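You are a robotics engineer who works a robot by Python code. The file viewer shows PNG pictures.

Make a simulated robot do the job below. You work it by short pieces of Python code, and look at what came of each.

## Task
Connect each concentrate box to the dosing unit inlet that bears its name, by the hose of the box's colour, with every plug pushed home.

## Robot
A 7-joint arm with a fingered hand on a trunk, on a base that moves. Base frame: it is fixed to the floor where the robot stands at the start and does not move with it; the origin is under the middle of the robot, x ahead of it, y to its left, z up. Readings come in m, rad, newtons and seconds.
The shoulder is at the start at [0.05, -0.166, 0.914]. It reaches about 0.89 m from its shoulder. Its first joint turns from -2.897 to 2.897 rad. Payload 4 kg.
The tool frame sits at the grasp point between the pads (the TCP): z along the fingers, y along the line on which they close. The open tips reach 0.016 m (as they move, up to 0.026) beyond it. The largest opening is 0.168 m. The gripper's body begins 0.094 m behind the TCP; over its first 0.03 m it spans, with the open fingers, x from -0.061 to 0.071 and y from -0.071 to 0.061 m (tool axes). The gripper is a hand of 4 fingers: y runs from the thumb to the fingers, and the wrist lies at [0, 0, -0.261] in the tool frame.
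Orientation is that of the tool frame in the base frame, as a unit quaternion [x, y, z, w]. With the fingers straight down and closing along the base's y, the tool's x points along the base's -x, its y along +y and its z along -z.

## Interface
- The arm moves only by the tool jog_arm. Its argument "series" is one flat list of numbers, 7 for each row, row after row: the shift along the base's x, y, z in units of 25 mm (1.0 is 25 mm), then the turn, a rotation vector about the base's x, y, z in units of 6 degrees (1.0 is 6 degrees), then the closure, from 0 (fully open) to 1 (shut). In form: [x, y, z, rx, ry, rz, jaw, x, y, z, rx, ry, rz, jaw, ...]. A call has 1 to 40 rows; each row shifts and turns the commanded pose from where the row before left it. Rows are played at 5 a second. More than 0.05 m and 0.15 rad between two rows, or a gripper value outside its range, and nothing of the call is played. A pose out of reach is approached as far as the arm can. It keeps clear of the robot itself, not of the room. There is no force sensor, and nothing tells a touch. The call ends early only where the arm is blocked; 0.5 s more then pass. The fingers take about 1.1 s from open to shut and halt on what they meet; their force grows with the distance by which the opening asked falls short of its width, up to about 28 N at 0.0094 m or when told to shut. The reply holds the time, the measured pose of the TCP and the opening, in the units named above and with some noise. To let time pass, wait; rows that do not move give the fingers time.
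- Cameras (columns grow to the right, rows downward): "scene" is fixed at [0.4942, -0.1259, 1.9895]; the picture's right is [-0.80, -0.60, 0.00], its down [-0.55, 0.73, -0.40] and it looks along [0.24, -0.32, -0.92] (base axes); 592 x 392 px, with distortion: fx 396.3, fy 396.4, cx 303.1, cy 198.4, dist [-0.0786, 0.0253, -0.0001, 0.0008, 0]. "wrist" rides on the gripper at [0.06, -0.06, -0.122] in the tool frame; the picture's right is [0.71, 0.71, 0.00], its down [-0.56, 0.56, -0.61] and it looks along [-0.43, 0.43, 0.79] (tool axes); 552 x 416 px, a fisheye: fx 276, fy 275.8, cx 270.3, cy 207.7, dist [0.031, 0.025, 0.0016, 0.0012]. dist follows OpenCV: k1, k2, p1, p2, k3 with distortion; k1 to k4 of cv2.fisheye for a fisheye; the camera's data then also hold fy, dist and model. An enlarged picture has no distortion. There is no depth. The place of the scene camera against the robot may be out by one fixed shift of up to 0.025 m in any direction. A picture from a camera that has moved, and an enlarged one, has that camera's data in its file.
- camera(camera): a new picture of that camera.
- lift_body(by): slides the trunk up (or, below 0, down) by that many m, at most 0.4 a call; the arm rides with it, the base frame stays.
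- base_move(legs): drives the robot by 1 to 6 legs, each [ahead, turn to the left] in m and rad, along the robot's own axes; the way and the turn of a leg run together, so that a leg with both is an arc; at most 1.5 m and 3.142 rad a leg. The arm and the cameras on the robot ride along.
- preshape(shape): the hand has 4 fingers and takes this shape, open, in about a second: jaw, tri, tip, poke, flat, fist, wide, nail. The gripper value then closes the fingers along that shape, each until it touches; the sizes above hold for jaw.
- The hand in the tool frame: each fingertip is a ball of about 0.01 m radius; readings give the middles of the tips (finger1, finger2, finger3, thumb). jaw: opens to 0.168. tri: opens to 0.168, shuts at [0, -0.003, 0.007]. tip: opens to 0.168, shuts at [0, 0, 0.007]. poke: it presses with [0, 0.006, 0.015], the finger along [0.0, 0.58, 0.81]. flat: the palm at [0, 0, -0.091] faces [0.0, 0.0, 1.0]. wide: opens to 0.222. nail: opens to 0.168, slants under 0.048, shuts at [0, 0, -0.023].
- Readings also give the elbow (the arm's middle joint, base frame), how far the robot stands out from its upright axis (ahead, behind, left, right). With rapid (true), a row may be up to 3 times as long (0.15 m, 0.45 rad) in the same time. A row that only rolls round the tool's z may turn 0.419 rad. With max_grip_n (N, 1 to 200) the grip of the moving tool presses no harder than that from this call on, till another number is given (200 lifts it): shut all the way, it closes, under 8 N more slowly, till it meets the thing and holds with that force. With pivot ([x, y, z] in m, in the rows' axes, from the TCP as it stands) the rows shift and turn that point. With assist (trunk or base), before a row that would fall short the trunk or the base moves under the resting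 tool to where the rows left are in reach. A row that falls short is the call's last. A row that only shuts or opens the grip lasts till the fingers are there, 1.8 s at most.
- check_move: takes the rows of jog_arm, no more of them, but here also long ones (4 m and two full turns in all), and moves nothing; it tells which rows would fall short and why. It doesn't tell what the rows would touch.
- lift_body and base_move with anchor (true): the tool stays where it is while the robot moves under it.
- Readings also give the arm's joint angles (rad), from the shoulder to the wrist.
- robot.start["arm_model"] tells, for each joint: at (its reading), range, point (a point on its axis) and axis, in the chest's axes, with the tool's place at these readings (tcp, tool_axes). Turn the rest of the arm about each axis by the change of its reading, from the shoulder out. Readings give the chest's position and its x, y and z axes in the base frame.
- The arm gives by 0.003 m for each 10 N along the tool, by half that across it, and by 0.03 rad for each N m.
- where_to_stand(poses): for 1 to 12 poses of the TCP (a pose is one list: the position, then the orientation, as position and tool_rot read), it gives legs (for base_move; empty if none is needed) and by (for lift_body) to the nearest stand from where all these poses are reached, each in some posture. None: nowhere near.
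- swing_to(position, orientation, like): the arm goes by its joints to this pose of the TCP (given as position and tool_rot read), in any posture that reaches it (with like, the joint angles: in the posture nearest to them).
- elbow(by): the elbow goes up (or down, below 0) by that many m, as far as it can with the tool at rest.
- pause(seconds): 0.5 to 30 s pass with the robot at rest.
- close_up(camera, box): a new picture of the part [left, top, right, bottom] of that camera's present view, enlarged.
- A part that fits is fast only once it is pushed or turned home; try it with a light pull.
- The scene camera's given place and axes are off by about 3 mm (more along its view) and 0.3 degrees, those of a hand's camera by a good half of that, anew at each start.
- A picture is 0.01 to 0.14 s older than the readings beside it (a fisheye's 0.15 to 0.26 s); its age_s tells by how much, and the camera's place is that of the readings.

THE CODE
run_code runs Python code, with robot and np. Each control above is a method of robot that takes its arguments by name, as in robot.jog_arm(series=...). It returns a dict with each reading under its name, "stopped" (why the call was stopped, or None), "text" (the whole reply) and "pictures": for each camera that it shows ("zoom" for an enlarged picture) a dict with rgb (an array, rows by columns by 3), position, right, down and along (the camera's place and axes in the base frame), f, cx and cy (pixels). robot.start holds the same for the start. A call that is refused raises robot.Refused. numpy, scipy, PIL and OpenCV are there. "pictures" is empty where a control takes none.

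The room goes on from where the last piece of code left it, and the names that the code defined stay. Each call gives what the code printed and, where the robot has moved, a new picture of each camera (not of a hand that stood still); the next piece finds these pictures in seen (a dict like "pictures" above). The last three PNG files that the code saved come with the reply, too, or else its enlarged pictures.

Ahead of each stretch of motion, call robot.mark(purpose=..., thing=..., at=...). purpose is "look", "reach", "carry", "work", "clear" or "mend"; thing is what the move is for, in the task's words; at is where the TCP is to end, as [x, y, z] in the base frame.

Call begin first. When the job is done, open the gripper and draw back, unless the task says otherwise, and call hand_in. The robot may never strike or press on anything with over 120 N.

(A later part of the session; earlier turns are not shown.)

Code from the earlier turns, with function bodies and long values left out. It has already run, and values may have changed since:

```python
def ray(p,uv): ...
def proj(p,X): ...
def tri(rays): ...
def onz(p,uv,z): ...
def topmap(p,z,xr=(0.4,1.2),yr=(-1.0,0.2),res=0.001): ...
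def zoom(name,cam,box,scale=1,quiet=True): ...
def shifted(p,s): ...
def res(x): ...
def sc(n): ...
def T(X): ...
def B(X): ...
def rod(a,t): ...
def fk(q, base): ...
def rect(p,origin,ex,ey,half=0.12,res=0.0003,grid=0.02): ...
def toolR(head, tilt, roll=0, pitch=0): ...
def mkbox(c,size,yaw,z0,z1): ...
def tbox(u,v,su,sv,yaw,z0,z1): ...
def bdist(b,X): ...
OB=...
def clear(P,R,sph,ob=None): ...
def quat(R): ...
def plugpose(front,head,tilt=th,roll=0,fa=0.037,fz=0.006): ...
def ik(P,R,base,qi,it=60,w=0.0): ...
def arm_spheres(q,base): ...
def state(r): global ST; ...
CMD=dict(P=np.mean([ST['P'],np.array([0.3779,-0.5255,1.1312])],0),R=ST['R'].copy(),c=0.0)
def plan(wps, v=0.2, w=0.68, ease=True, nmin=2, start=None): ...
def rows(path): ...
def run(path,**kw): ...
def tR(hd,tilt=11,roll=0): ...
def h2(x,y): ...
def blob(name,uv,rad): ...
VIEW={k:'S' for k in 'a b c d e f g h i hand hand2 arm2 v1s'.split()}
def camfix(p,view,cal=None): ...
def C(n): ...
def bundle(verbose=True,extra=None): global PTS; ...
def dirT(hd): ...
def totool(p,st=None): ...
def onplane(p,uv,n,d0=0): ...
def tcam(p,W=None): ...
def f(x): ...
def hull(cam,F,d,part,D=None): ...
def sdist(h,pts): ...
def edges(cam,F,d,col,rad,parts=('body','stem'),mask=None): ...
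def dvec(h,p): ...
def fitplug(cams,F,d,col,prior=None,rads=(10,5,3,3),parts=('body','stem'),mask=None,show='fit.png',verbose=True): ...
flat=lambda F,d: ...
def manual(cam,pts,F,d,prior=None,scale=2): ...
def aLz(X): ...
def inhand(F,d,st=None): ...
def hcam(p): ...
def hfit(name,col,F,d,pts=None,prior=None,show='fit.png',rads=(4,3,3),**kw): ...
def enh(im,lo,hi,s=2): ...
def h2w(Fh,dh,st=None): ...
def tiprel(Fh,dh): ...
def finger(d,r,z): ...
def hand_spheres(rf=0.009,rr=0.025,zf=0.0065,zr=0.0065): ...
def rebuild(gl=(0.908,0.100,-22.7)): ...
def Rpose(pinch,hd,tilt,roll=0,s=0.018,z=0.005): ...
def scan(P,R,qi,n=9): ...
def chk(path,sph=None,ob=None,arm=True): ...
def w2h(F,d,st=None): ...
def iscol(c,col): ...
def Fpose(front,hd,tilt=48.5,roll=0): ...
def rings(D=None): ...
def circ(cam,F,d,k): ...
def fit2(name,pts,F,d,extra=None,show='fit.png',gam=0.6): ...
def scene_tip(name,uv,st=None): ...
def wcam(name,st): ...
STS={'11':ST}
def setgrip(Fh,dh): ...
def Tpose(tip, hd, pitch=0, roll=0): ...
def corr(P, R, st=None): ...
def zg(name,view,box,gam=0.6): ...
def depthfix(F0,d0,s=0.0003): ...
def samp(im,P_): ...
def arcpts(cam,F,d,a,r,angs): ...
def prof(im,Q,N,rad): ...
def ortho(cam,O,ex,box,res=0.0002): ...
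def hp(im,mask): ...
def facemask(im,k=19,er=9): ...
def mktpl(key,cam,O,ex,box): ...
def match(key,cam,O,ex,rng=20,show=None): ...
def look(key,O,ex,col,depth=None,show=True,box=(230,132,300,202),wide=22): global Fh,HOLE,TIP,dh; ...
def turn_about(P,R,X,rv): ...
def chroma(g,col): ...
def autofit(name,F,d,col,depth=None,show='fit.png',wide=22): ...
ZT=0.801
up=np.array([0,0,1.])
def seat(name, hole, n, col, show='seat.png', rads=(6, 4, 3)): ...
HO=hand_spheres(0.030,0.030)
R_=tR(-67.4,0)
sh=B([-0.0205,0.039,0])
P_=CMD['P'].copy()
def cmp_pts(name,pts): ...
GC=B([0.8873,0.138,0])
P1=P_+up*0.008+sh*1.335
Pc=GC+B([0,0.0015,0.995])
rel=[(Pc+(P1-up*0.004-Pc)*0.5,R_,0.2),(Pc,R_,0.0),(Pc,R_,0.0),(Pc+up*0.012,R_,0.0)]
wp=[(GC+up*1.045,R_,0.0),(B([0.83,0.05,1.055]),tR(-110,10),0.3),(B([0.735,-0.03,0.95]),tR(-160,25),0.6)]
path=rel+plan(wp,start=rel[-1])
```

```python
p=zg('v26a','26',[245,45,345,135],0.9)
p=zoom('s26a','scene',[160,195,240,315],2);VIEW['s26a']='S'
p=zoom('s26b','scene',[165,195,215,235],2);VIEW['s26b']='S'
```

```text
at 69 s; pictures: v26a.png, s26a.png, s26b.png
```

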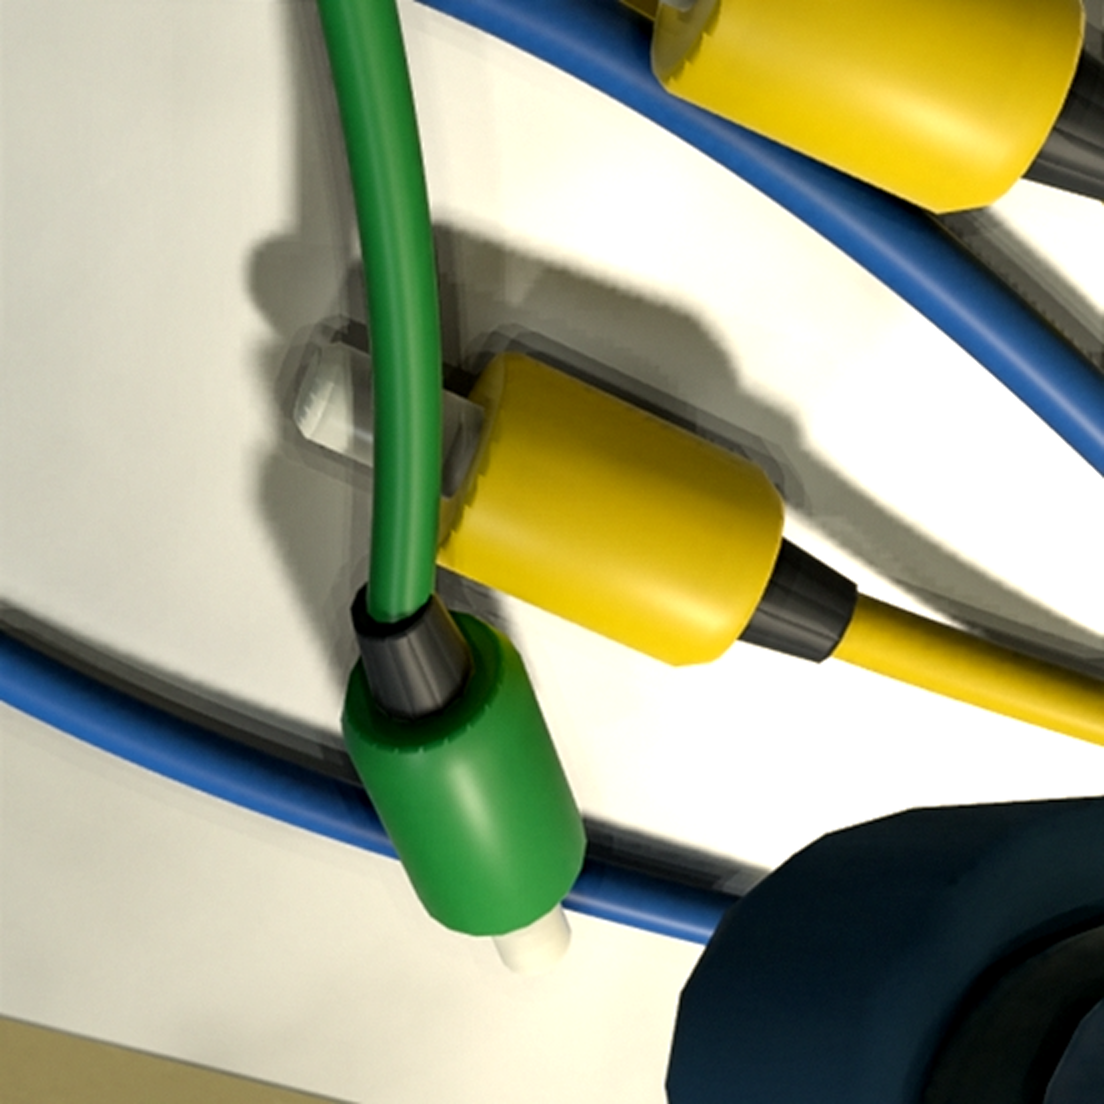

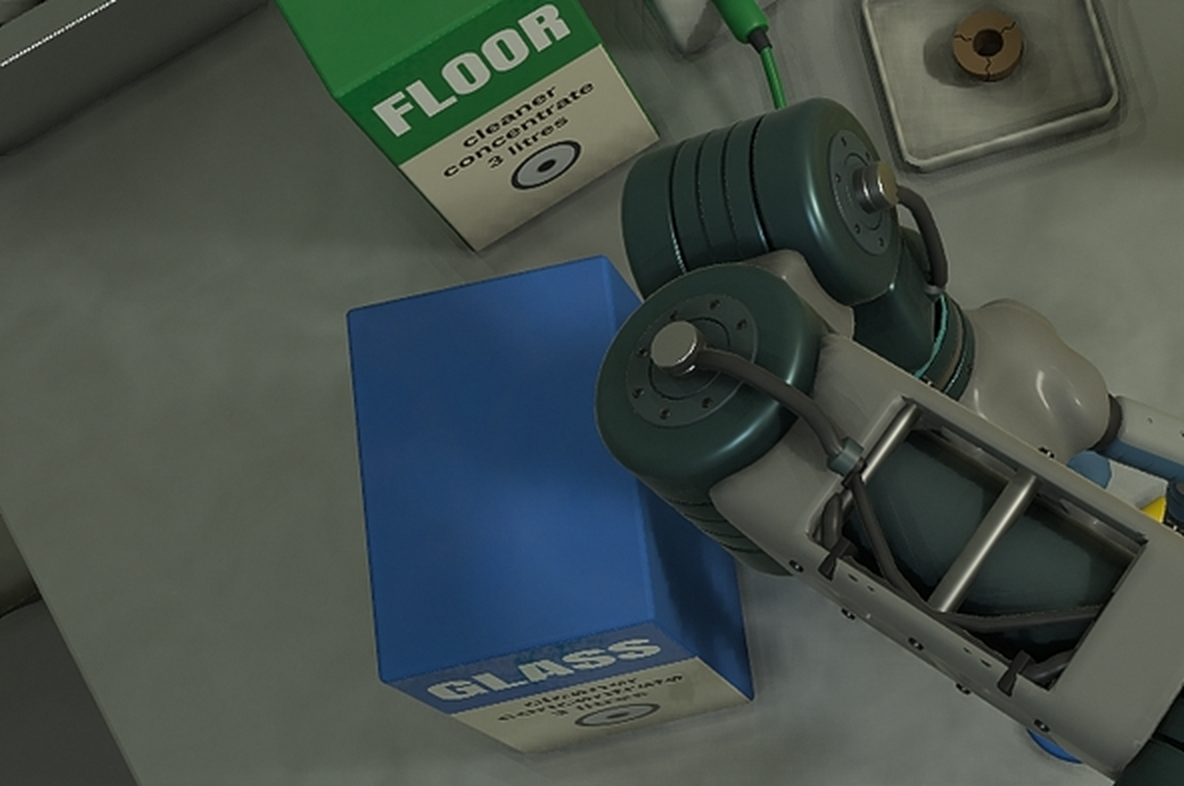

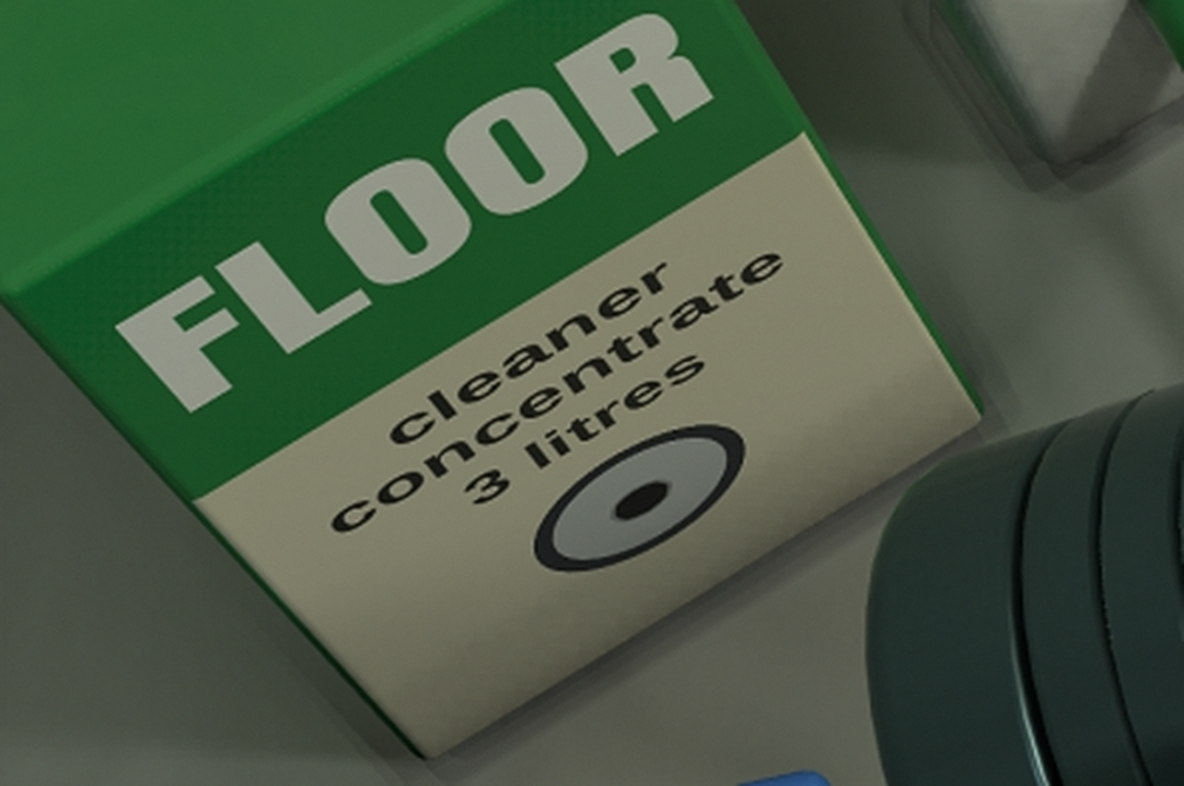

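```python
g=np.array([onz(C('s26a'),h2(*q),1.003) for q in[(347,312),(604,256),(654,622),(380,680)]]);print('glass top',T(g).round(4).tolist(),T(g.mean(0)),'shift',np.linalg.norm(T(g.mean(0))[:2]-[0.9076,0.1009]))
cw=wcam('v26a',STS['26'])
m=dict(body=[(341,720),(360,660),(455,612),(500,628),(522,660),(584,835),(575,880),(545,915),(490,936),(440,922),(400,860)],stem=[(497,945),(528,974),(565,955),(568,920)],boot=[(353,605),(356,640),(436,597),(470,660)])
F=onz(cw,h2(497,840),0.815);d=dirT(-150)
F,d=manual(cw,m,F,d,lambda F,d:[d[2]/0.3])
F,d=fitplug([cw],F,d,'g',None,rads=(4,3,3),show='fit1.png');G2=(F,d)
my=dict(body=[(508,352),(640,410),(755,462),(785,510),(680,665),(715,657),(560,617),(440,565)],stem=[(330,342),(297,410),(310,440),(360,463)],boot=[(856,585),(820,661),(783,537),(740,641)])
Fy,dy=manual(cw,my,onz(cw,h2(470,455),0.81),dirT(90),lambda F,d:[d[2]/0.3]);Y2=(Fy,dy)
print('blue hose',[T(onz(cw,h2(*q),0.806)).round(3).tolist() for q in[(0,668),(200,755),(380,825),(580,885),(710,920)]])
```

```text
glass top [[0.9743, 0.1599, 1.003], [0.9363, 0.0648, 1.003], [0.7977, 0.1203, 1.003], [0.8378, 0.2151, 1.003]] [0.8865 0.14   1.003 ] shift 0.044449433667162475
manual [ 0.6765 -0.0798  0.8108] -139.3 -6.6 [ 0.1 -0.3  0.3  1.1  0.5 -1.  -0.5  0.4  0.3 -0.8  0.8 -0.6  0.3  0.3 -0.1 -1.   0.4 -0.6 -0.7 -0.4]
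plug front [ 0.6778 -0.0791  0.8124] heading -139.6 pitch -6.8 rms 0.71 70
manual [ 0.7175 -0.0568  0.8102] 89.8 -8.9 [-2.4 -0.8 -0.1  2.1 -0.4  0.1 -1.2 -0.8  0.7  0.9 -0.3 -0.   0.2 -0.5 -0.9 -0.3 -0.5]
blue hose [[0.678, -0.026, 0.806], [0.675, -0.047, 0.806], [0.673, -0.068, 0.806], [0.673, -0.091, 0.806], [0.673, -0.106, 0.806]]
at 69 s; pictures: fit1.png
```

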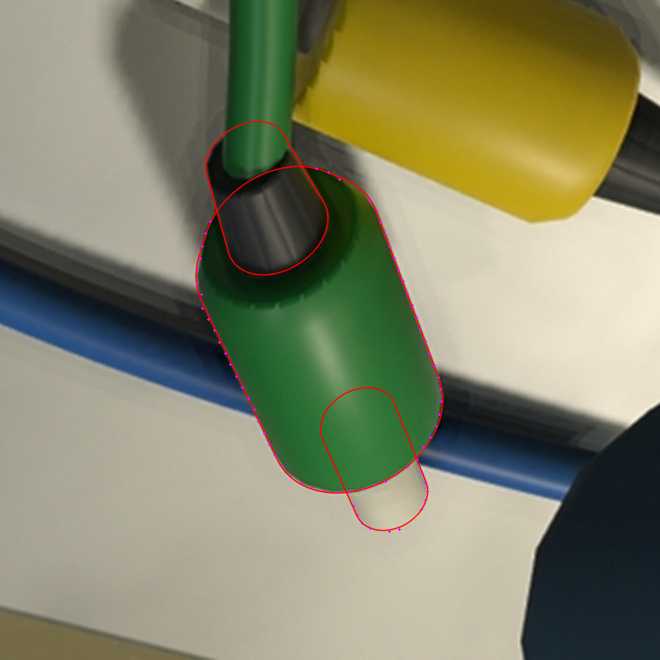

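```python
rebuild((0.8865,0.140,-22.3));OB['glass']['c'][2]+=0.002
def plugsph(F,d):
    return np.array([[*(F-d*a),0.009] for a in np.linspace(0.004,0.022,7)]+[[*(F+d*a),0.004] for a in(0.002,0.006,0.010)]+[[*(F-d*a),0.0043] for a in(0.03,0.034)])
def hosesph(pts,r=0.003):
    pts=np.array(pts);s=np.r_[0,np.cumsum(np.linalg.norm(np.diff(pts,axis=0),axis=1))];t=np.arange(0,s[-1],0.003)
    return np.c_[np.stack([np.interp(t,s,pts[:,i]) for i in range(3)],1),np.full(len(t),r)]
SM=dict(y2=plugsph(*Y2),y2h=hosesph([Y2[0]-Y2[1]*0.037,onz(cw,h2(1100,712),0.808)]),y1=plugsph(B([0.7555,-0.057,0.81]),dirT(90)),
  blue=hosesph([onz(cw,h2(*q),0.805) for q in[(0,668),(200,755),(380,825),(580,885),(710,920)]]),
  blue2=hosesph([onz(cw,h2(*q),0.808) for q in[(470,0),(700,125),(900,255),(1100,430)]]))
def fing_only(r,z=0.0068):
    S_=np.array(finger((1,0),r,z)+finger((0,-1),r,z)+finger((-1,0),r,z)+finger((0,1),r,z));S_[:,3]=np.minimum(S_[:,3],0.0105);S_[10::11,3]=0.0095;return S_
def sclear(P,R,sp,SM):
    X=P+sp[:,:3]@R.T;o={k:round(float((np.linalg.norm(X[:,None]-v[None,:,:3],axis=2)-sp[:,3,None]-v[None,:,3]).min())*1e3,1) for k,v in SM.items()}
    o['table']=round(float((X[:,2]-sp[:,3]).min()-ZT)*1e3,1);return o
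pin=G2[0]-G2[1]*0.020;print(T(pin))
for hd_ in(-140,-150,-160):
  for tl in(25,32,40):
    for ro in(0,12):
        P,R=Rpose(pin,hd_,tl,ro,s=0.0185,z=0.0068);P2,R2=Rpose(pin-dirT(hd_)*0.002-np.cross(up,dirT(hd_))*0.002,hd_,tl,ro,s=0.0215,z=0.0068)
        print(hd_,tl,ro,'shut',sclear(P,R,fing_only(0.0262),SM),'open',list(sclear(P2,R2,fing_only(0.0304),SM).values()),clear(P,R,HO)['glass'])
```

```text
[ 0.6929 -0.0662  0.8147]
-140 25 0 shut {'y2': -10.5, 'y2h': 2.9, 'y1': 16.1, 'blue': -0.3, 'blue2': 17.9, 'table': 4.2} open [-11.3, 3.1, 15.8, -1.6, 17.5, 4.2] 0.0833
-140 25 12 shut {'y2': -6.0, 'y2h': 6.2, 'y1': 22.6, 'blue': -2.9, 'blue2': 23.7, 'table': 0.4} open [-6.4, 5.4, 22.3, -5.0, 23.1, -0.2] 0.0626
-140 32 0 shut {'y2': -11.6, 'y2h': 3.0, 'y1': 11.9, 'blue': -0.3, 'blue2': 14.9, 'table': 4.2} open [-12.2, 3.2, 11.7, -1.6, 14.5, 4.2] 0.0536
-140 32 12 shut {'y2': -7.1, 'y2h': 5.9, 'y1': 19.1, 'blue': -2.9, 'blue2': 21.4, 'table': 0.4} open [-6.9, 5.4, 19.0, -5.0, 21.1, -0.2] 0.0317
-140 40 0 shut {'y2': -12.7, 'y2h': 3.0, 'y1': 7.1, 'blue': -0.3, 'blue2': 11.3, 'table': 4.2} open [-13.4, 3.3, 6.8, -1.6, 11.0, 4.2] 0.02
-140 40 12 shut {'y2': -8.3, 'y2h': 5.5, 'y1': 14.0, 'blue': -2.9, 'blue2': 17.6, 'table': 0.4} open [-8.1, 5.4, 14.3, -5.0, 17.7, -0.2] -0.0012
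-150 25 0 shut {'y2': -8.4, 'y2h': 1.2, 'y1': 17.3, 'blue': 1.2, 'blue2': 18.4, 'table': 4.2} open [-9.6, 0.5, 16.9, 0.2, 18.0, 4.2] 0.0916
-150 25 12 shut {'y2': -4.8, 'y2h': 4.8, 'y1': 23.7, 'blue': -1.0, 'blue2': 24.4, 'table': 0.4} open [-5.2, 4.6, 23.2, -2.5, 23.8, -0.2] 0.0609
-150 32 0 shut {'y2': -9.5, 'y2h': 0.9, 'y1': 12.9, 'blue': 1.2, 'blue2': 15.4, 'table': 4.2} open [-10.8, 0.3, 12.6, 0.2, 14.8, 4.2] 0.0645
-150 32 12 shut {'y2': -5.9, 'y2h': 4.1, 'y1': 19.7, 'blue': -1.0, 'blue2': 21.6, 'table': 0.4} open [-6.3, 4.1, 19.9, -2.5, 21.6, -0.2] 0.035
-150 40 0 shut {'y2': -10.8, 'y2h': 0.6, 'y1': 7.5, 'blue': 1.2, 'blue2': 11.2, 'table': 4.2} open [-12.1, 0.1, 7.5, 0.2, 11.2, 4.2] 0.034
-150 40 12 shut {'y2': -7.3, 'y2h': 3.4, 'y1': 14.5, 'blue': -1.0, 'blue2': 17.7, 'table': 0.4} open [-7.6, 3.4, 14.7, -2.5, 17.7, -0.2] 0.0064
-160 25 0 shut {'y2': -5.3, 'y2h': 0.3, 'y1': 20.2, 'blue': 3.3, 'blue2': 19.3, 'table': 4.2} open [-6.5, -0.3, 19.7, 2.8, 18.7, 4.2] 0.102
-160 25 12 shut {'y2': -2.6, 'y2h': 4.5, 'y1': 25.6, 'blue': 1.4, 'blue2': 25.4, 'table': 0.4} open [-3.3, 3.8, 25.0, 0.7, 24.6, -0.2] 0.0647
-160 32 0 shut {'y2': -6.3, 'y2h': -1.0, 'y1': 15.7, 'blue': 3.3, 'blue2': 16.1, 'table': 4.2} open [-7.6, -0.9, 15.1, 2.8, 15.5, 4.2] 0.0784
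-160 32 12 shut {'y2': -3.7, 'y2h': 3.6, 'y1': 21.0, 'blue': 1.4, 'blue2': 22.1, 'table': 0.4} open [-4.4, 2.9, 21.1, 0.7, 22.1, -0.2] 0.0427
-160 40 0 shut {'y2': -8.1, 'y2h': -2.3, 'y1': 9.4, 'blue': 3.3, 'blue2': 11.5, 'table': 4.2} open [-8.8, -1.8, 9.6, 2.8, 11.8, 4.2] 0.052
-160 40 12 shut {'y2': -5.0, 'y2h': 2.7, 'y1': 15.8, 'blue': 1.4, 'blue2': 18.3, 'table': 0.4} open [-5.6, 2.0, 15.8, 0.7, 18.2, -0.2] 0.0186
at 69 s; pictures: none, as the robot has not moved
```

```python
for back in(0.014,0.017):
 pin=G2[0]-G2[1]*back+up*0.001
 for hd_ in(-147,-155):
  for tl in(15,22):
    for ro in(0,7):
        P,R=Rpose(pin,hd_,tl,ro,s=0.0185,z=0.0068);P2,R2=Rpose(pin-dirT(hd_)*0.003,hd_,tl,ro,s=0.022,z=0.0068)
        print(back,hd_,tl,ro,'shut',list(sclear(P,R,fing_only(0.0262),SM).values()),'open',list(sclear(P2,R2,fing_only(0.031),SM).values()))
pin=G2[0]-G2[1]*0.021+dirT(-152)*0.027;pin[2]=0.817
for tl in(38,44):
    P,R=Rpose(pin,-152,tl,0,s=0.0185,z=0.0068);q,e=ik(P,R,ST['base'],ST['q'],200);print(tl,sclear(P,R,fing_only(0.028),SM),clear(P,R,HO)['glass'],q.round(2),e,clear(np.zeros(3),np.eye(3),arm_spheres(q,ST['base']))['glass'])
```

```text
0.014 -147 15 0 shut [-2.9, 2.4, 26.3, -1.3, 24.5, 4.5] open [-4.8, -1.0, 24.0, -1.3, 21.5, 4.6]
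0.014 -147 15 7 shut [-1.3, 4.5, 29.4, -3.2, 27.5, 2.3] open [-2.9, 1.7, 27.3, -3.6, 24.9, 1.9]
0.014 -147 22 0 shut [-4.0, 1.8, 21.9, -1.3, 21.7, 4.5] open [-5.9, -1.6, 20.5, -1.3, 19.7, 4.6]
0.014 -147 22 7 shut [-2.4, 3.8, 25.8, -3.2, 25.6, 2.3] open [-4.0, 1.0, 24.0, -3.6, 23.0, 1.9]
0.014 -155 15 0 shut [-0.2, 2.9, 28.9, -0.3, 25.3, 4.5] open [-1.9, -0.3, 27.0, 0.2, 22.6, 4.6]
0.014 -155 15 7 shut [1.1, 5.3, 31.5, -2.1, 28.4, 2.3] open [-0.3, 2.1, 29.6, -1.7, 25.8, 1.9]
0.014 -155 22 0 shut [-1.3, 1.2, 24.3, -0.3, 22.3, 4.5] open [-3.0, -1.2, 23.1, 0.2, 20.4, 4.6]
0.014 -155 22 7 shut [-0.0, 4.4, 27.5, -2.1, 26.1, 2.3] open [-1.4, 1.2, 26.2, -1.7, 23.7, 1.9]
0.017 -147 15 0 shut [-5.0, 2.1, 24.5, -0.0, 23.4, 4.9] open [-6.8, -0.8, 22.2, 0.0, 20.5, 4.9]
0.017 -147 15 7 shut [-3.1, 4.3, 27.7, -1.8, 26.4, 2.6] open [-4.5, 1.9, 25.8, -2.0, 24.0, 2.2]
0.017 -147 22 0 shut [-6.2, 1.6, 20.6, -0.0, 21.0, 4.9] open [-7.9, -1.2, 19.0, 0.0, 18.7, 4.9]
0.017 -147 22 7 shut [-4.2, 3.7, 24.5, -1.8, 24.5, 2.6] open [-5.6, 1.4, 22.5, -2.0, 22.0, 2.2]
0.017 -155 15 0 shut [-2.5, 2.5, 27.0, 1.2, 24.5, 4.9] open [-4.0, -1.0, 25.0, 1.7, 21.5, 4.9]
0.017 -155 15 7 shut [-1.0, 4.5, 29.6, -0.3, 27.3, 2.6] open [-2.2, 1.6, 27.9, -0.0, 24.8, 2.2]
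0.017 -155 22 0 shut [-3.7, 1.6, 22.7, 1.2, 21.5, 4.9] open [-5.1, -1.8, 21.6, 1.7, 19.6, 4.9]
0.017 -155 22 7 shut [-2.1, 3.7, 26.1, -0.3, 25.3, 2.6] open [-3.3, 0.8, 24.4, -0.0, 22.8, 2.2]
38 {'y2': 3.3, 'y2h': 4.0, 'y1': 24.8, 'blue': 1.4, 'blue2': 22.0, 'table': 5.7} 0.0642 [ 1.81 -2.14  1.04  1.29  0.78  1.43  1.46] 8.884440655868269e-06 0.0559
44 {'y2': 0.4, 'y2h': 1.2, 'y1': 20.3, 'blue': 1.2, 'blue2': 17.4, 'table': 5.6} 0.0434 [ 1.57 -1.95  1.04  1.37  0.8   1.46  1.48] 8.087691884983665e-06 0.0365
at 69 s; pictures: none, as the robot has not moved
```

```python
pin=G2[0]-G2[1]*0.015+up*0.0012
Pa,Ra=Rpose(pin-dirT(-155)*0.003,-155,15,4,s=0.022,z=0.0068)
path=plan([(Pa+up*0.04+dirT(-155)*-0.004,tR(-156,18,3),0.75),(Pa+up*0.012,Ra,0.75)],v=0.12)
path+=[(Pa+up*0.005,Ra,0.75),(Pa,Ra,0.75)];chk(path)
robot.mark(purpose='reach',thing='green hose, free plug',at=Pa.tolist())
r=run(path);STS['27']=ST
p=zg('v27a','27',[195,90,345,240],0.8)
```

```text
10 rows; hand {'table': 0.0031} arm {} [ 2.16 -2.33  0.78  1.58  0.25  1.    1.9 ]
every row is in reach

t 71.3 stopped None | TCP(table) [ 0.6736 -0.077   0.8268] err mm [-0.2146 -1.3897 -0.7807] rot err deg [-0.1  -0.03 -0.1 ]
 gap 0.0407 tips [[0.03, 0.0006, 0.0069], [0.001, 0.0299, 0.0062], [-0.0296, -0.0002, 0.0072], [-0.0002, -0.0304, 0.0069]] q [ 2.143 -2.314  0.782  1.581  0.251  1.002  1.906] base [0.3278, -0.0514, -0.318, 1.0931]
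at 71 s; pictures: scene, wrist, v27a.png
```

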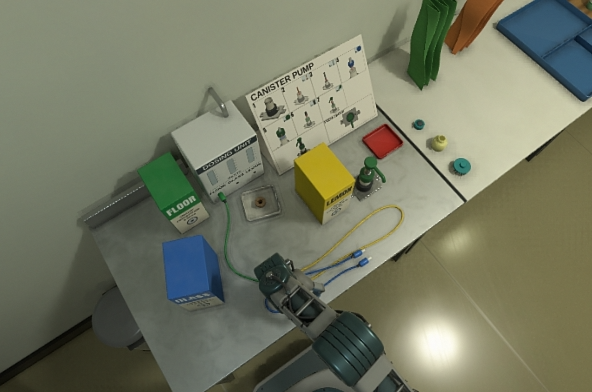

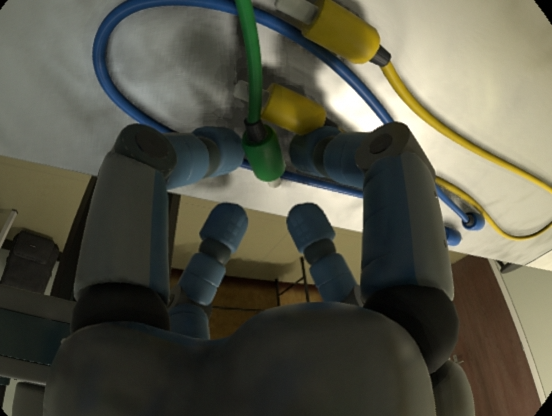

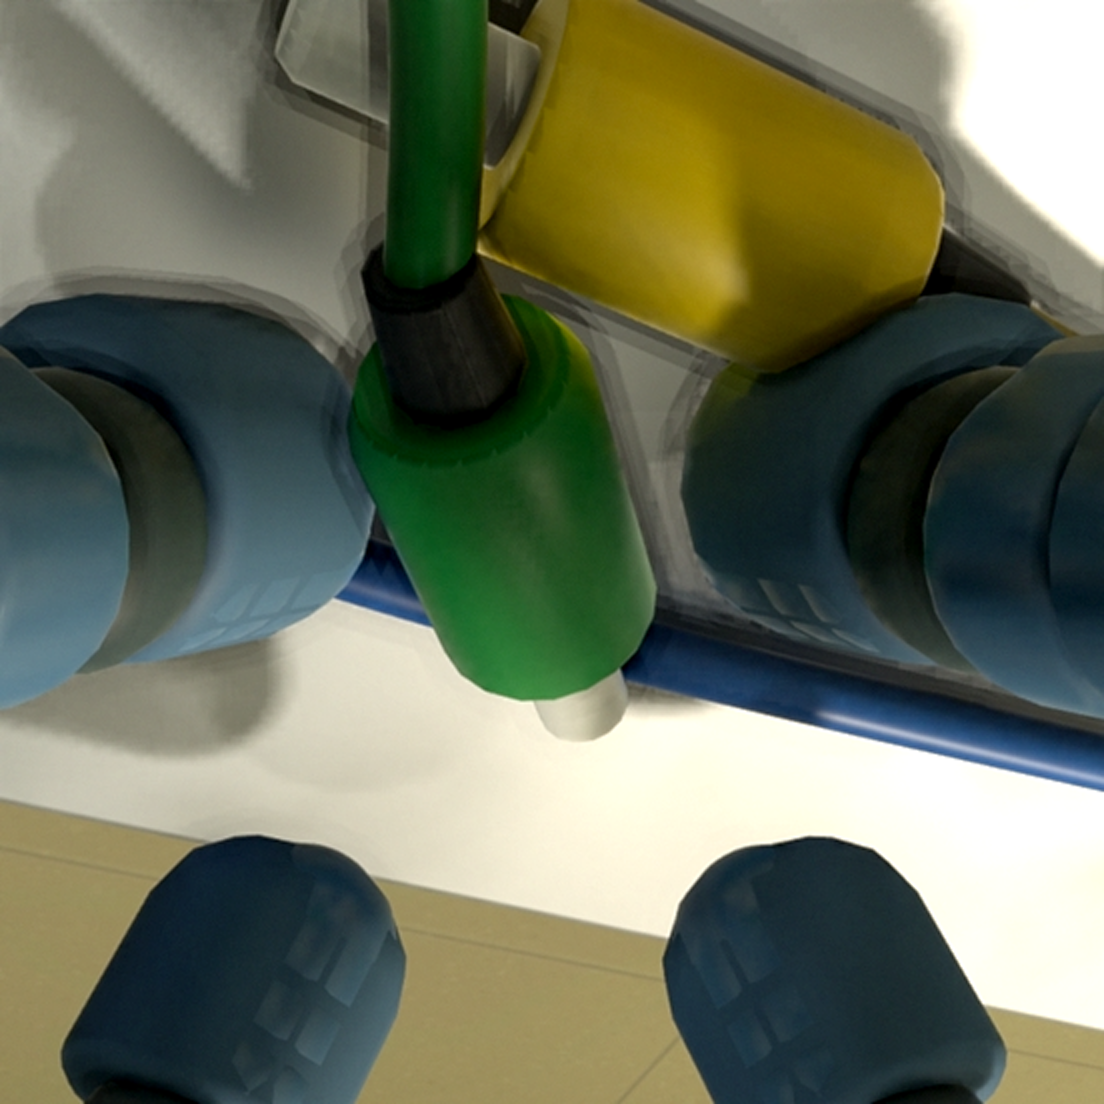

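```python
P_,R_=CMD['P'],CMD['R'];fw=dirT(-153)
robot.mark(purpose='carry',thing='green plug, clear of the yellow one',at=(P_+fw*0.026).tolist())
r=run([(P_,R_,0.85),(P_,R_,0.85),(P_,R_,0.85),(P_,R_,0.85)],max_grip_n=9)
r=run([(P_+up*0.003+fw*0.003,R_,0.85),(P_+up*0.004+fw*0.011,R_,0.85),(P_+up*0.004+fw*0.020,R_,0.85),(P_+up*0.002+fw*0.026,R_,0.85)]);STS['28']=ST
p=zg('v28a','28',[195,90,345,240],0.8)
```

```text
t 72.8 stopped None | TCP(table) [ 0.6738 -0.077   0.8267] err mm [ 0.0066 -1.4224 -0.8807] rot err deg [-0.1  -0.03 -0.1 ]
 gap 0.0276 tips [[0.0229, 0.0, 0.0063], [0.0002, 0.0151, 0.0018], [-0.0136, 0.0002, 0.0016], [-0.0004, -0.0228, 0.0062]] q [ 2.143 -2.314  0.782  1.581  0.251  1.002  1.904] base [0.3278, -0.0514, -0.318, 1.0931]
t 74.2 stopped None | TCP(table) [ 0.6513 -0.0885  0.8296] err mm [ 0.6279 -1.1053  0.0193] rot err deg [-0.1  -0.03 -0.1 ]
 gap 0.027 tips [[0.0229, 0.0, 0.0063], [-0.0001, 0.0143, 0.0015], [-0.0115, 0.0002, 0.0019], [-0.0004, -0.0228, 0.0062]] q [ 2.065 -2.234  0.667  1.777  0.223  0.923  1.937] base [0.3278, -0.0514, -0.318, 1.0919]
at 74 s; pictures: scene, wrist, v28a.png
```

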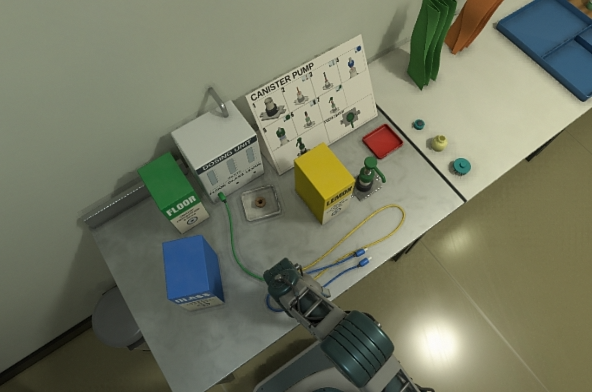

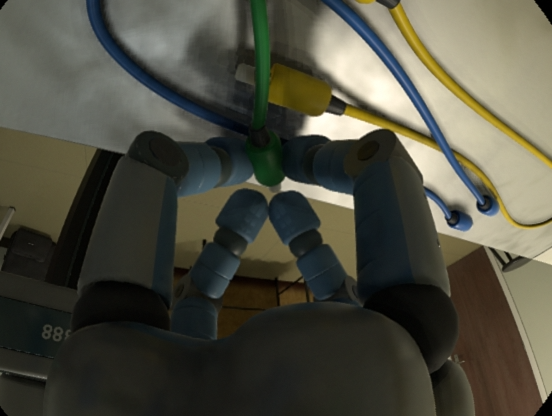

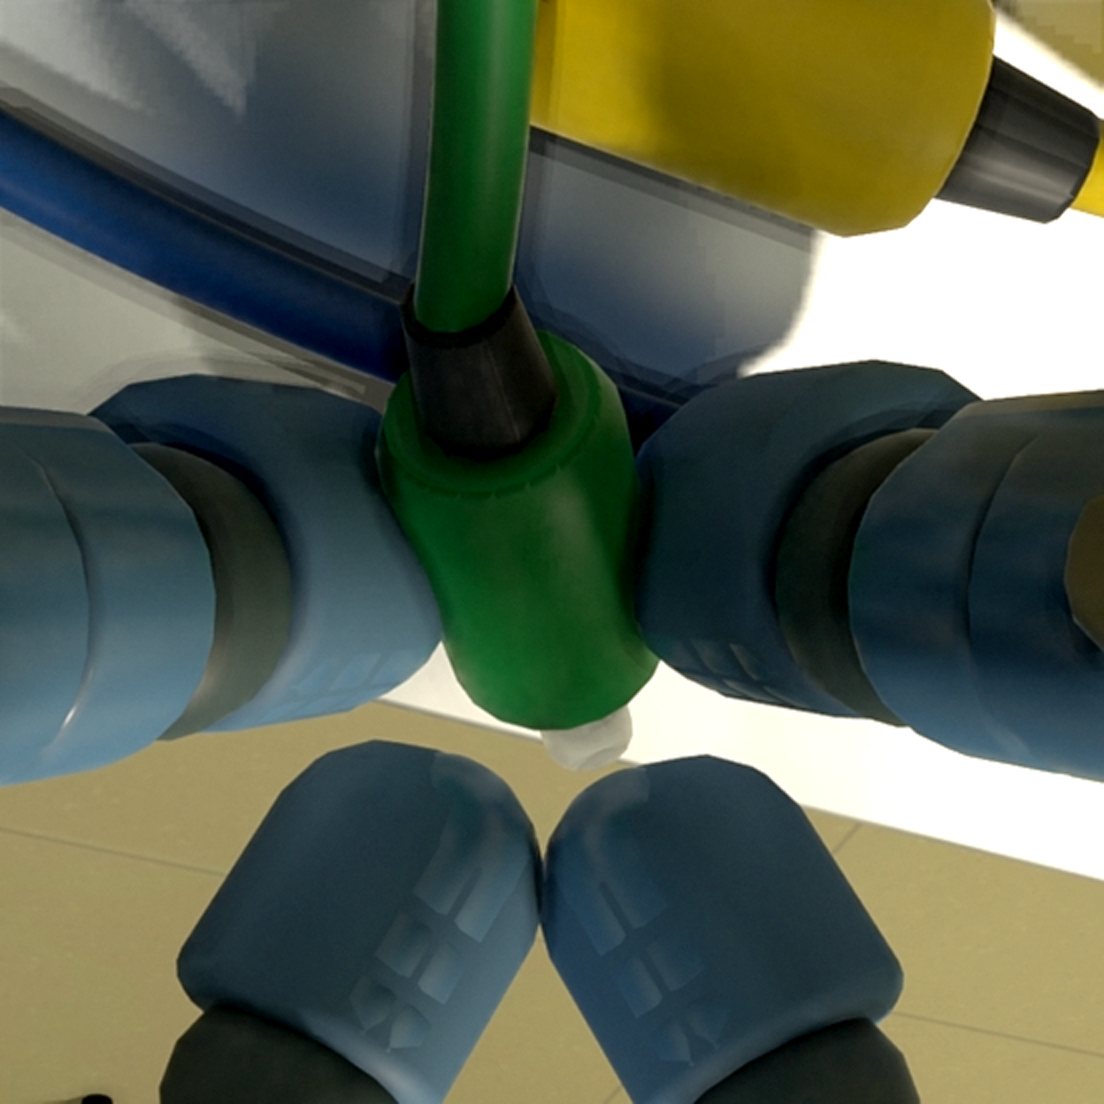

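```python
cw=wcam('v28a',ST)
m=dict(body=[(381,450),(392,395),(540,331),(590,350),(622,400),(660,662),(630,700),(590,722),(540,728),(490,712),(450,665)],stem=[(541,740),(578,771),(620,758),(632,720)],boot=[(400,305),(415,410),(515,287),(556,390)])
F,d=manual(cw,m,G2[0]+fw*0.028+up*0.002,G2[1],lambda F,d:[d[2]/0.3]);G2=(F,d)
print(T(ST['P']+ST['tips']@ST['R'].T));tiprel(*w2h(F,d))
p=zg('v28b','28',[200,40,400,160],0.9)
```

```text
manual [ 0.6539 -0.0913  0.8169] -143.9 -4.9 [-3.  -0.1 -1.3  2.5  0.7 -0.4  0.2  0.4 -0.3 -1.1  1.4  0.9  0.   0.4  0.1  0.2  2.2 -0.9 -0.3 -0.3]
[[ 0.6711 -0.0979  0.8205]
 [ 0.6462 -0.1018  0.8315]
 [ 0.6402 -0.0848  0.8293]
 [ 0.6571 -0.0686  0.8184]]
along -10.2 perp [-2.3 15.4  2.3]
along 11.1 perp [ 4.5  5.2 14.6]
along 6.1 perp [  7.1 -11.8  12.4]
along -16.1 perp [  3.4 -16.1   0.4]
at 76 s; pictures: v28b.png
```

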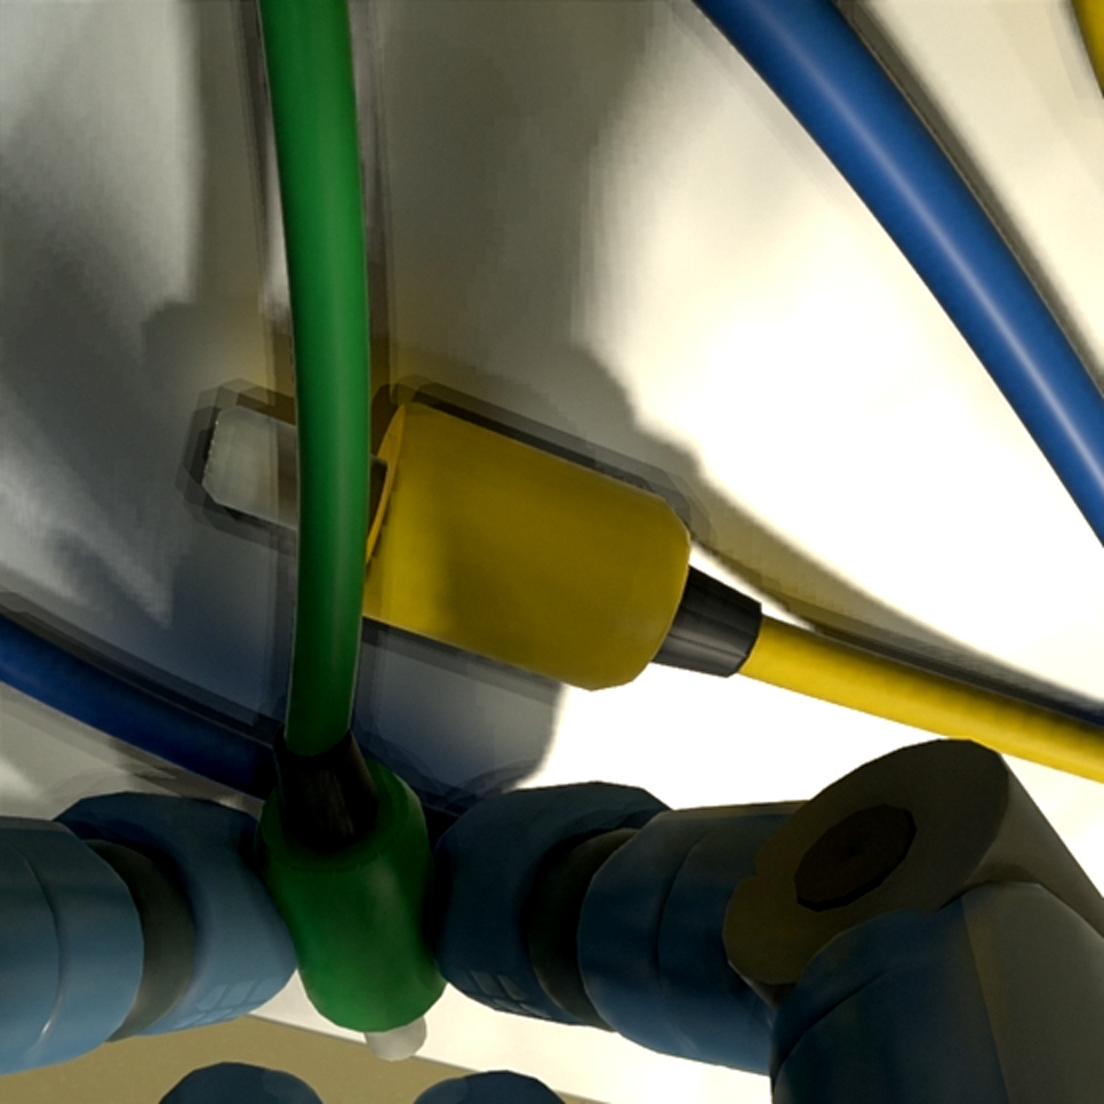

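```python
cw=wcam('v28b',ST)
my=dict(body=[(405,403),(520,445),(650,496),(690,545),(592,690),(630,682),(480,652),(365,615)],stem=[(232,407),(203,485),(215,503),(290,527),(290,424)],boot=[(761,603),(728,676),(690,566),(653,661)])
Y2=manual(cw,my,Y2[0],Y2[1],lambda F,d:[d[2]/0.3])
bl=[onz(cw,h2(*q),0.805) for q in[(0,652),(130,715),(260,770),(450,820)]];bl.append(bl[-1]+B([0,-0.04,0]));print(T(np.array(bl)))
SM.update(y2=plugsph(*Y2),y2h=hosesph([Y2[0]-Y2[1]*0.037,onz(cw,h2(1100,755),0.808)]),blue=hosesph(bl))
pin=G2[0]-G2[1]*0.0205;print(T(pin))
for hd_ in(-144,-150):
  for tl in(34,38,42):
    for ro in(0,6):
        P,R=Rpose(pin,hd_,tl,ro,s=0.0185,z=0.0068);P2,R2=Rpose(pin-dirT(hd_)*0.003,hd_,tl,ro,s=0.022,z=0.0068)
        print(hd_,tl,ro,'shut',list(sclear(P,R,fing_only(0.0262),SM).values()),'open',list(sclear(P2,R2,fing_only(0.031),SM).values()),clear(P,R,HO)['glass'])
```

```text
manual [ 0.7028 -0.0677  0.8103] 96.4 -7.3 [-1.8 -1.6 -2.1  1.6 -0.8  0.8 -2.1 -1.   0.4  2.4  0.5 -0.8 -0.4  1.  -0.7 -1.  -1.6 -0.4]
[[ 0.6723 -0.041   0.805 ]
 [ 0.6701 -0.0551  0.805 ]
 [ 0.6687 -0.0705  0.805 ]
 [ 0.6704 -0.0937  0.805 ]
 [ 0.6704 -0.1337  0.805 ]]
[ 0.6704 -0.0792  0.8186]
-144 34 0 shut [-2.4, 7.4, 27.3, 4.2, 27.5, 8.1] open [-3.2, 5.6, 25.9, 4.3, 26.1, 8.2] 0.0699
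-144 34 6 shut [0.3, 10.0, 30.9, 2.6, 31.5, 6.2] open [-1.2, 7.6, 29.8, 2.5, 30.2, 5.9] 0.0576
-144 38 0 shut [-3.7, 6.7, 24.2, 4.2, 24.5, 8.1] open [-4.2, 5.2, 22.8, 4.3, 23.8, 8.2] 0.0538
-144 38 6 shut [-1.0, 9.2, 27.7, 2.6, 28.8, 6.2] open [-1.8, 7.1, 26.6, 2.5, 27.8, 5.9] 0.0419
-144 42 0 shut [-5.0, 6.0, 21.2, 4.2, 21.6, 8.1] open [-5.5, 4.6, 19.7, 4.3, 20.9, 8.2] 0.0382
-144 42 6 shut [-2.3, 8.4, 24.6, 2.6, 25.7, 6.2] open [-2.5, 6.7, 23.4, 2.5, 25.4, 5.9] 0.0267
-150 34 0 shut [-1.3, 6.3, 29.1, 3.4, 27.1, 8.1] open [-1.9, 4.4, 28.0, 3.2, 25.9, 8.2] 0.0774
-150 34 6 shut [1.0, 9.0, 32.2, 1.7, 31.2, 6.2] open [0.4, 7.5, 31.2, 1.3, 29.9, 5.9] 0.0631
-150 38 0 shut [-2.6, 5.5, 26.0, 3.4, 24.1, 8.1] open [-3.2, 3.5, 24.7, 3.2, 23.6, 8.2] 0.0623
-150 38 6 shut [-0.3, 8.1, 29.0, 1.7, 28.3, 6.2] open [-0.6, 6.6, 28.0, 1.3, 27.5, 5.9] 0.0484
-150 42 0 shut [-3.9, 4.6, 23.0, 3.4, 21.1, 8.1] open [-4.5, 2.7, 21.6, 3.2, 20.5, 8.2] 0.0477
-150 42 6 shut [-1.6, 7.1, 25.9, 1.7, 25.2, 6.2] open [-1.8, 5.6, 24.8, 1.3, 24.9, 5.9] 0.0343
at 76 s; pictures: none, as the robot has not moved
```

```python
pin=G2[0]-G2[1]*0.0205-dirT(-146)*0.003+B([0,0.001,0]);pin[2]=0.8188
Pa,Ra=Rpose(pin,-146,35,4,s=0.0218,z=0.0068)
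s0=(CMD['P']-up*0.002,CMD['R'],0.76)
path=[s0,s0]+plan([(Pa,Ra,0.75)],w=0.5,start=s0);chk(path)
robot.mark(purpose='reach',thing='green hose, free plug',at=Pa.tolist())
r=run(path);STS['29']=ST
```

```text
8 rows; hand {'table': 0.0033} arm {'glass': 0.0519} [ 1.66 -2.06  0.84  1.62  0.54  1.23  1.71]
every row is in reach

t 77.9 stopped None | TCP(table) [ 0.6616 -0.0829  0.8368] err mm [ 0.9558  0.3914 -0.0302] rot err deg [ 0.2  -0.16 -0.14]
 gap 0.0423 tips [[0.0298, -0.0011, 0.0071], [0.0, 0.0309, 0.0061], [-0.0298, 0.0002, 0.0063], [-0.0005, -0.031, 0.007]] q [ 1.562 -1.958  0.789  1.707  0.473  1.199  1.789] base [0.3278, -0.0514, -0.318, 1.0914]
at 78 s; pictures: scene, wrist
```

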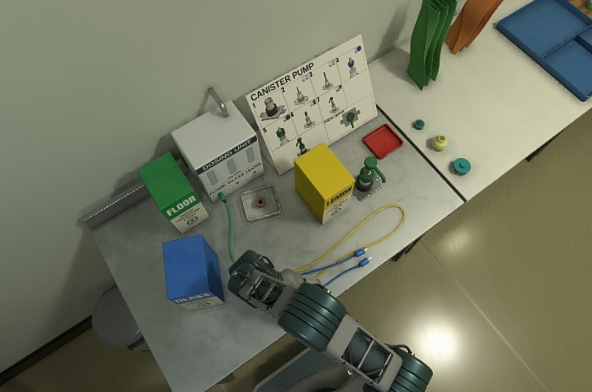

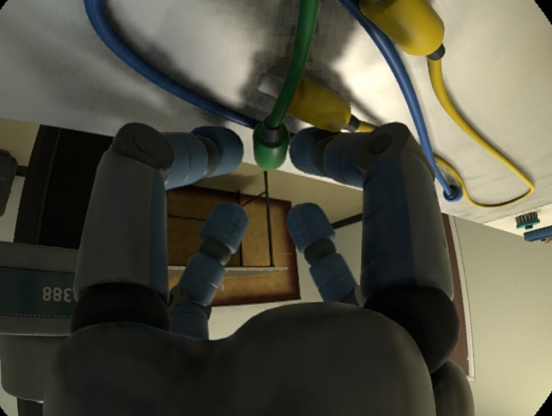

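```python
p=zg('v29a','29',[205,90,335,220],0.8)
```

```text
at 78 s; pictures: v29a.png
```

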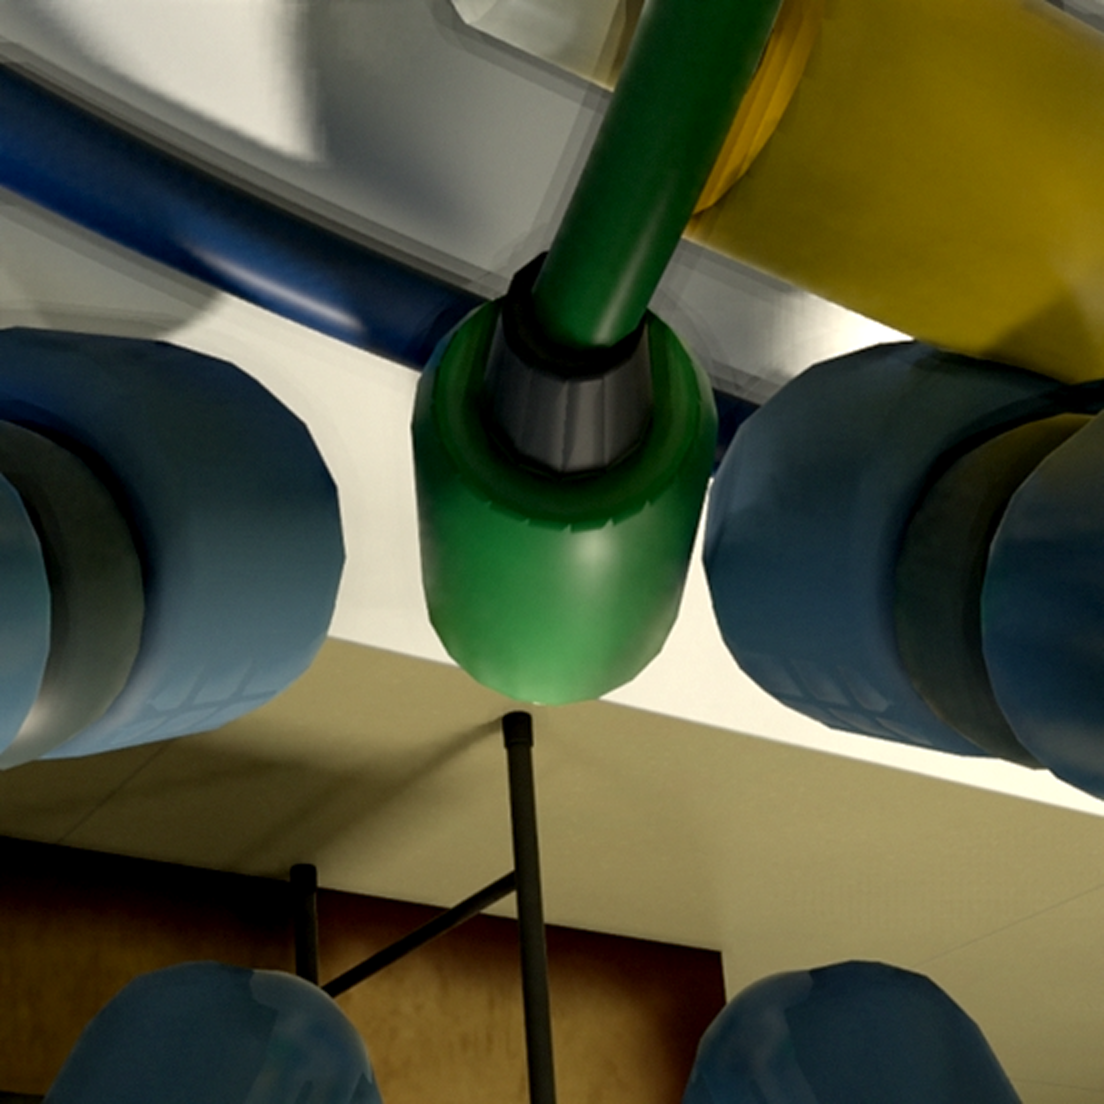

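```python
m=dict(body=[(412,425),(425,370),(470,312),(660,318),(700,365),(717,425),(420,550),(430,620),(470,675),(540,704),(600,698),(660,650),(685,590),(700,520)],
       bbase=[(485,415),(505,455),(565,476),(620,460),(652,410)],bend=[(503,315),(515,352),(565,378),(615,370),(645,335),(520,270)])
Fh,dh=w2h(*G2)
Fh,dh=fit2('v29a',m,Fh,dh,show='fit.png',gam=0.8);tiprel(Fh,dh);F,d=h2w(Fh,dh);print(T(F),T(d));print(T(ST['P']+ST['tips']@ST['R'].T))
```

```text
front [-13.7   1.9 -17.2] tip [ -3.1   1.5 -26.3] yaw -2.4 pitch -40.6 res [ 0.3 -0.4  0.2 -0.5 -0.5 -0.1  0.4  0.  -0.3 -0.2  0.2 -0.3  0.7  0.3 -0.2  0.7 -0.7 -0.5  0.2 -0.1  0.3 -0.5  0.3  1.   0.3]
along -13.3 perp [ 2.  17.9  1.4]
along 19.2 perp [21.1 20.5 23.5]
along 20.1 perp [ 19.7 -22.2  24. ]
along -11.8 perp [  1.1 -24.6   2.5]
[ 0.6647 -0.0849  0.815 ] [-0.8393 -0.5335 -0.1047]
[[ 0.6851 -0.093   0.8199]
 [ 0.6556 -0.1125  0.8457]
 [ 0.6322 -0.0769  0.8423]
 [ 0.6613 -0.0579  0.8173]]
at 78 s; pictures: fit.png
```

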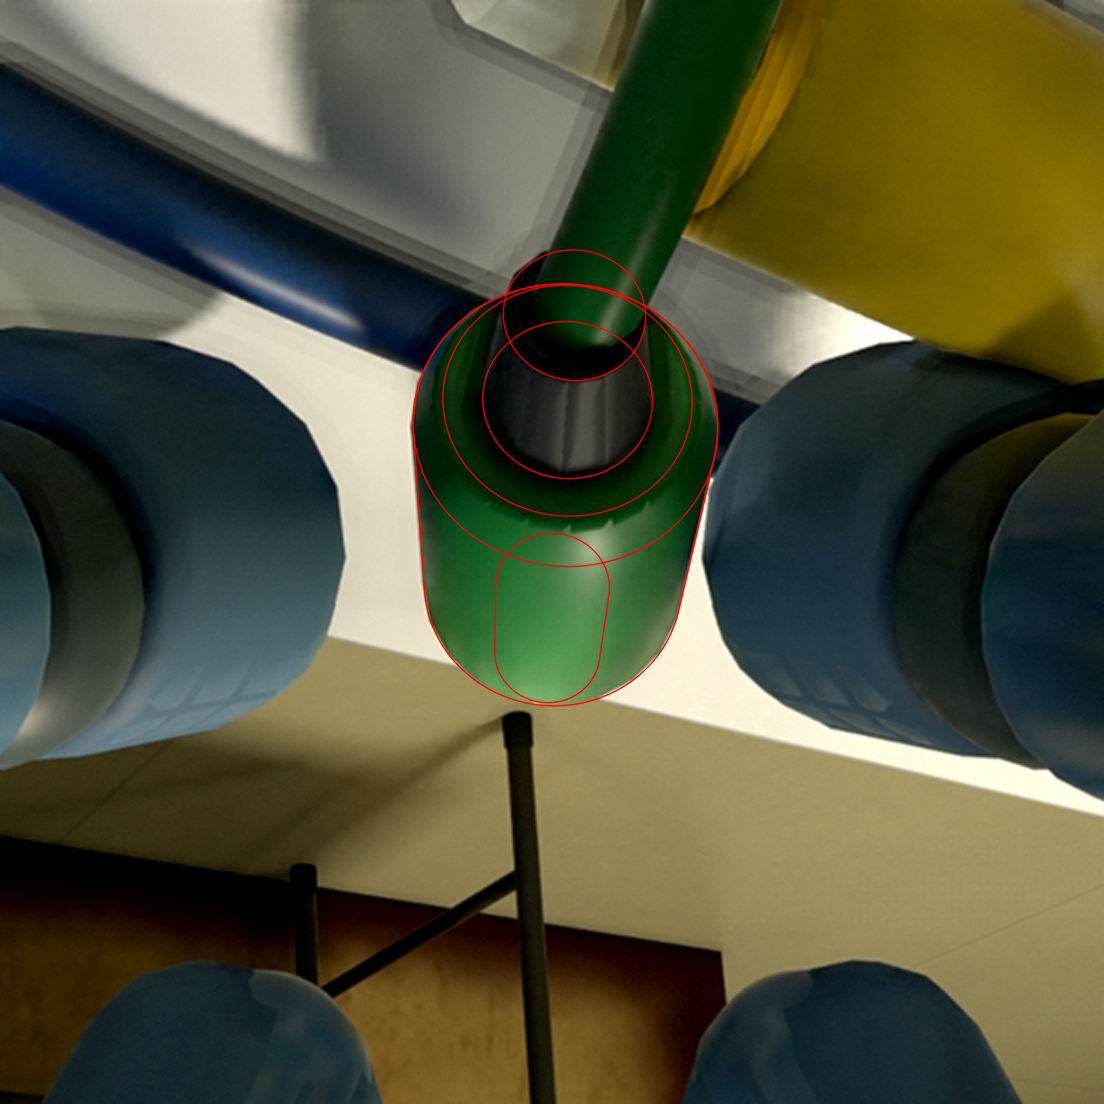

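```python
G2=(F,d)
p=zg('v29b','29',[200,40,400,160],0.8)
```

```text
at 78 s; pictures: v29b.png
```

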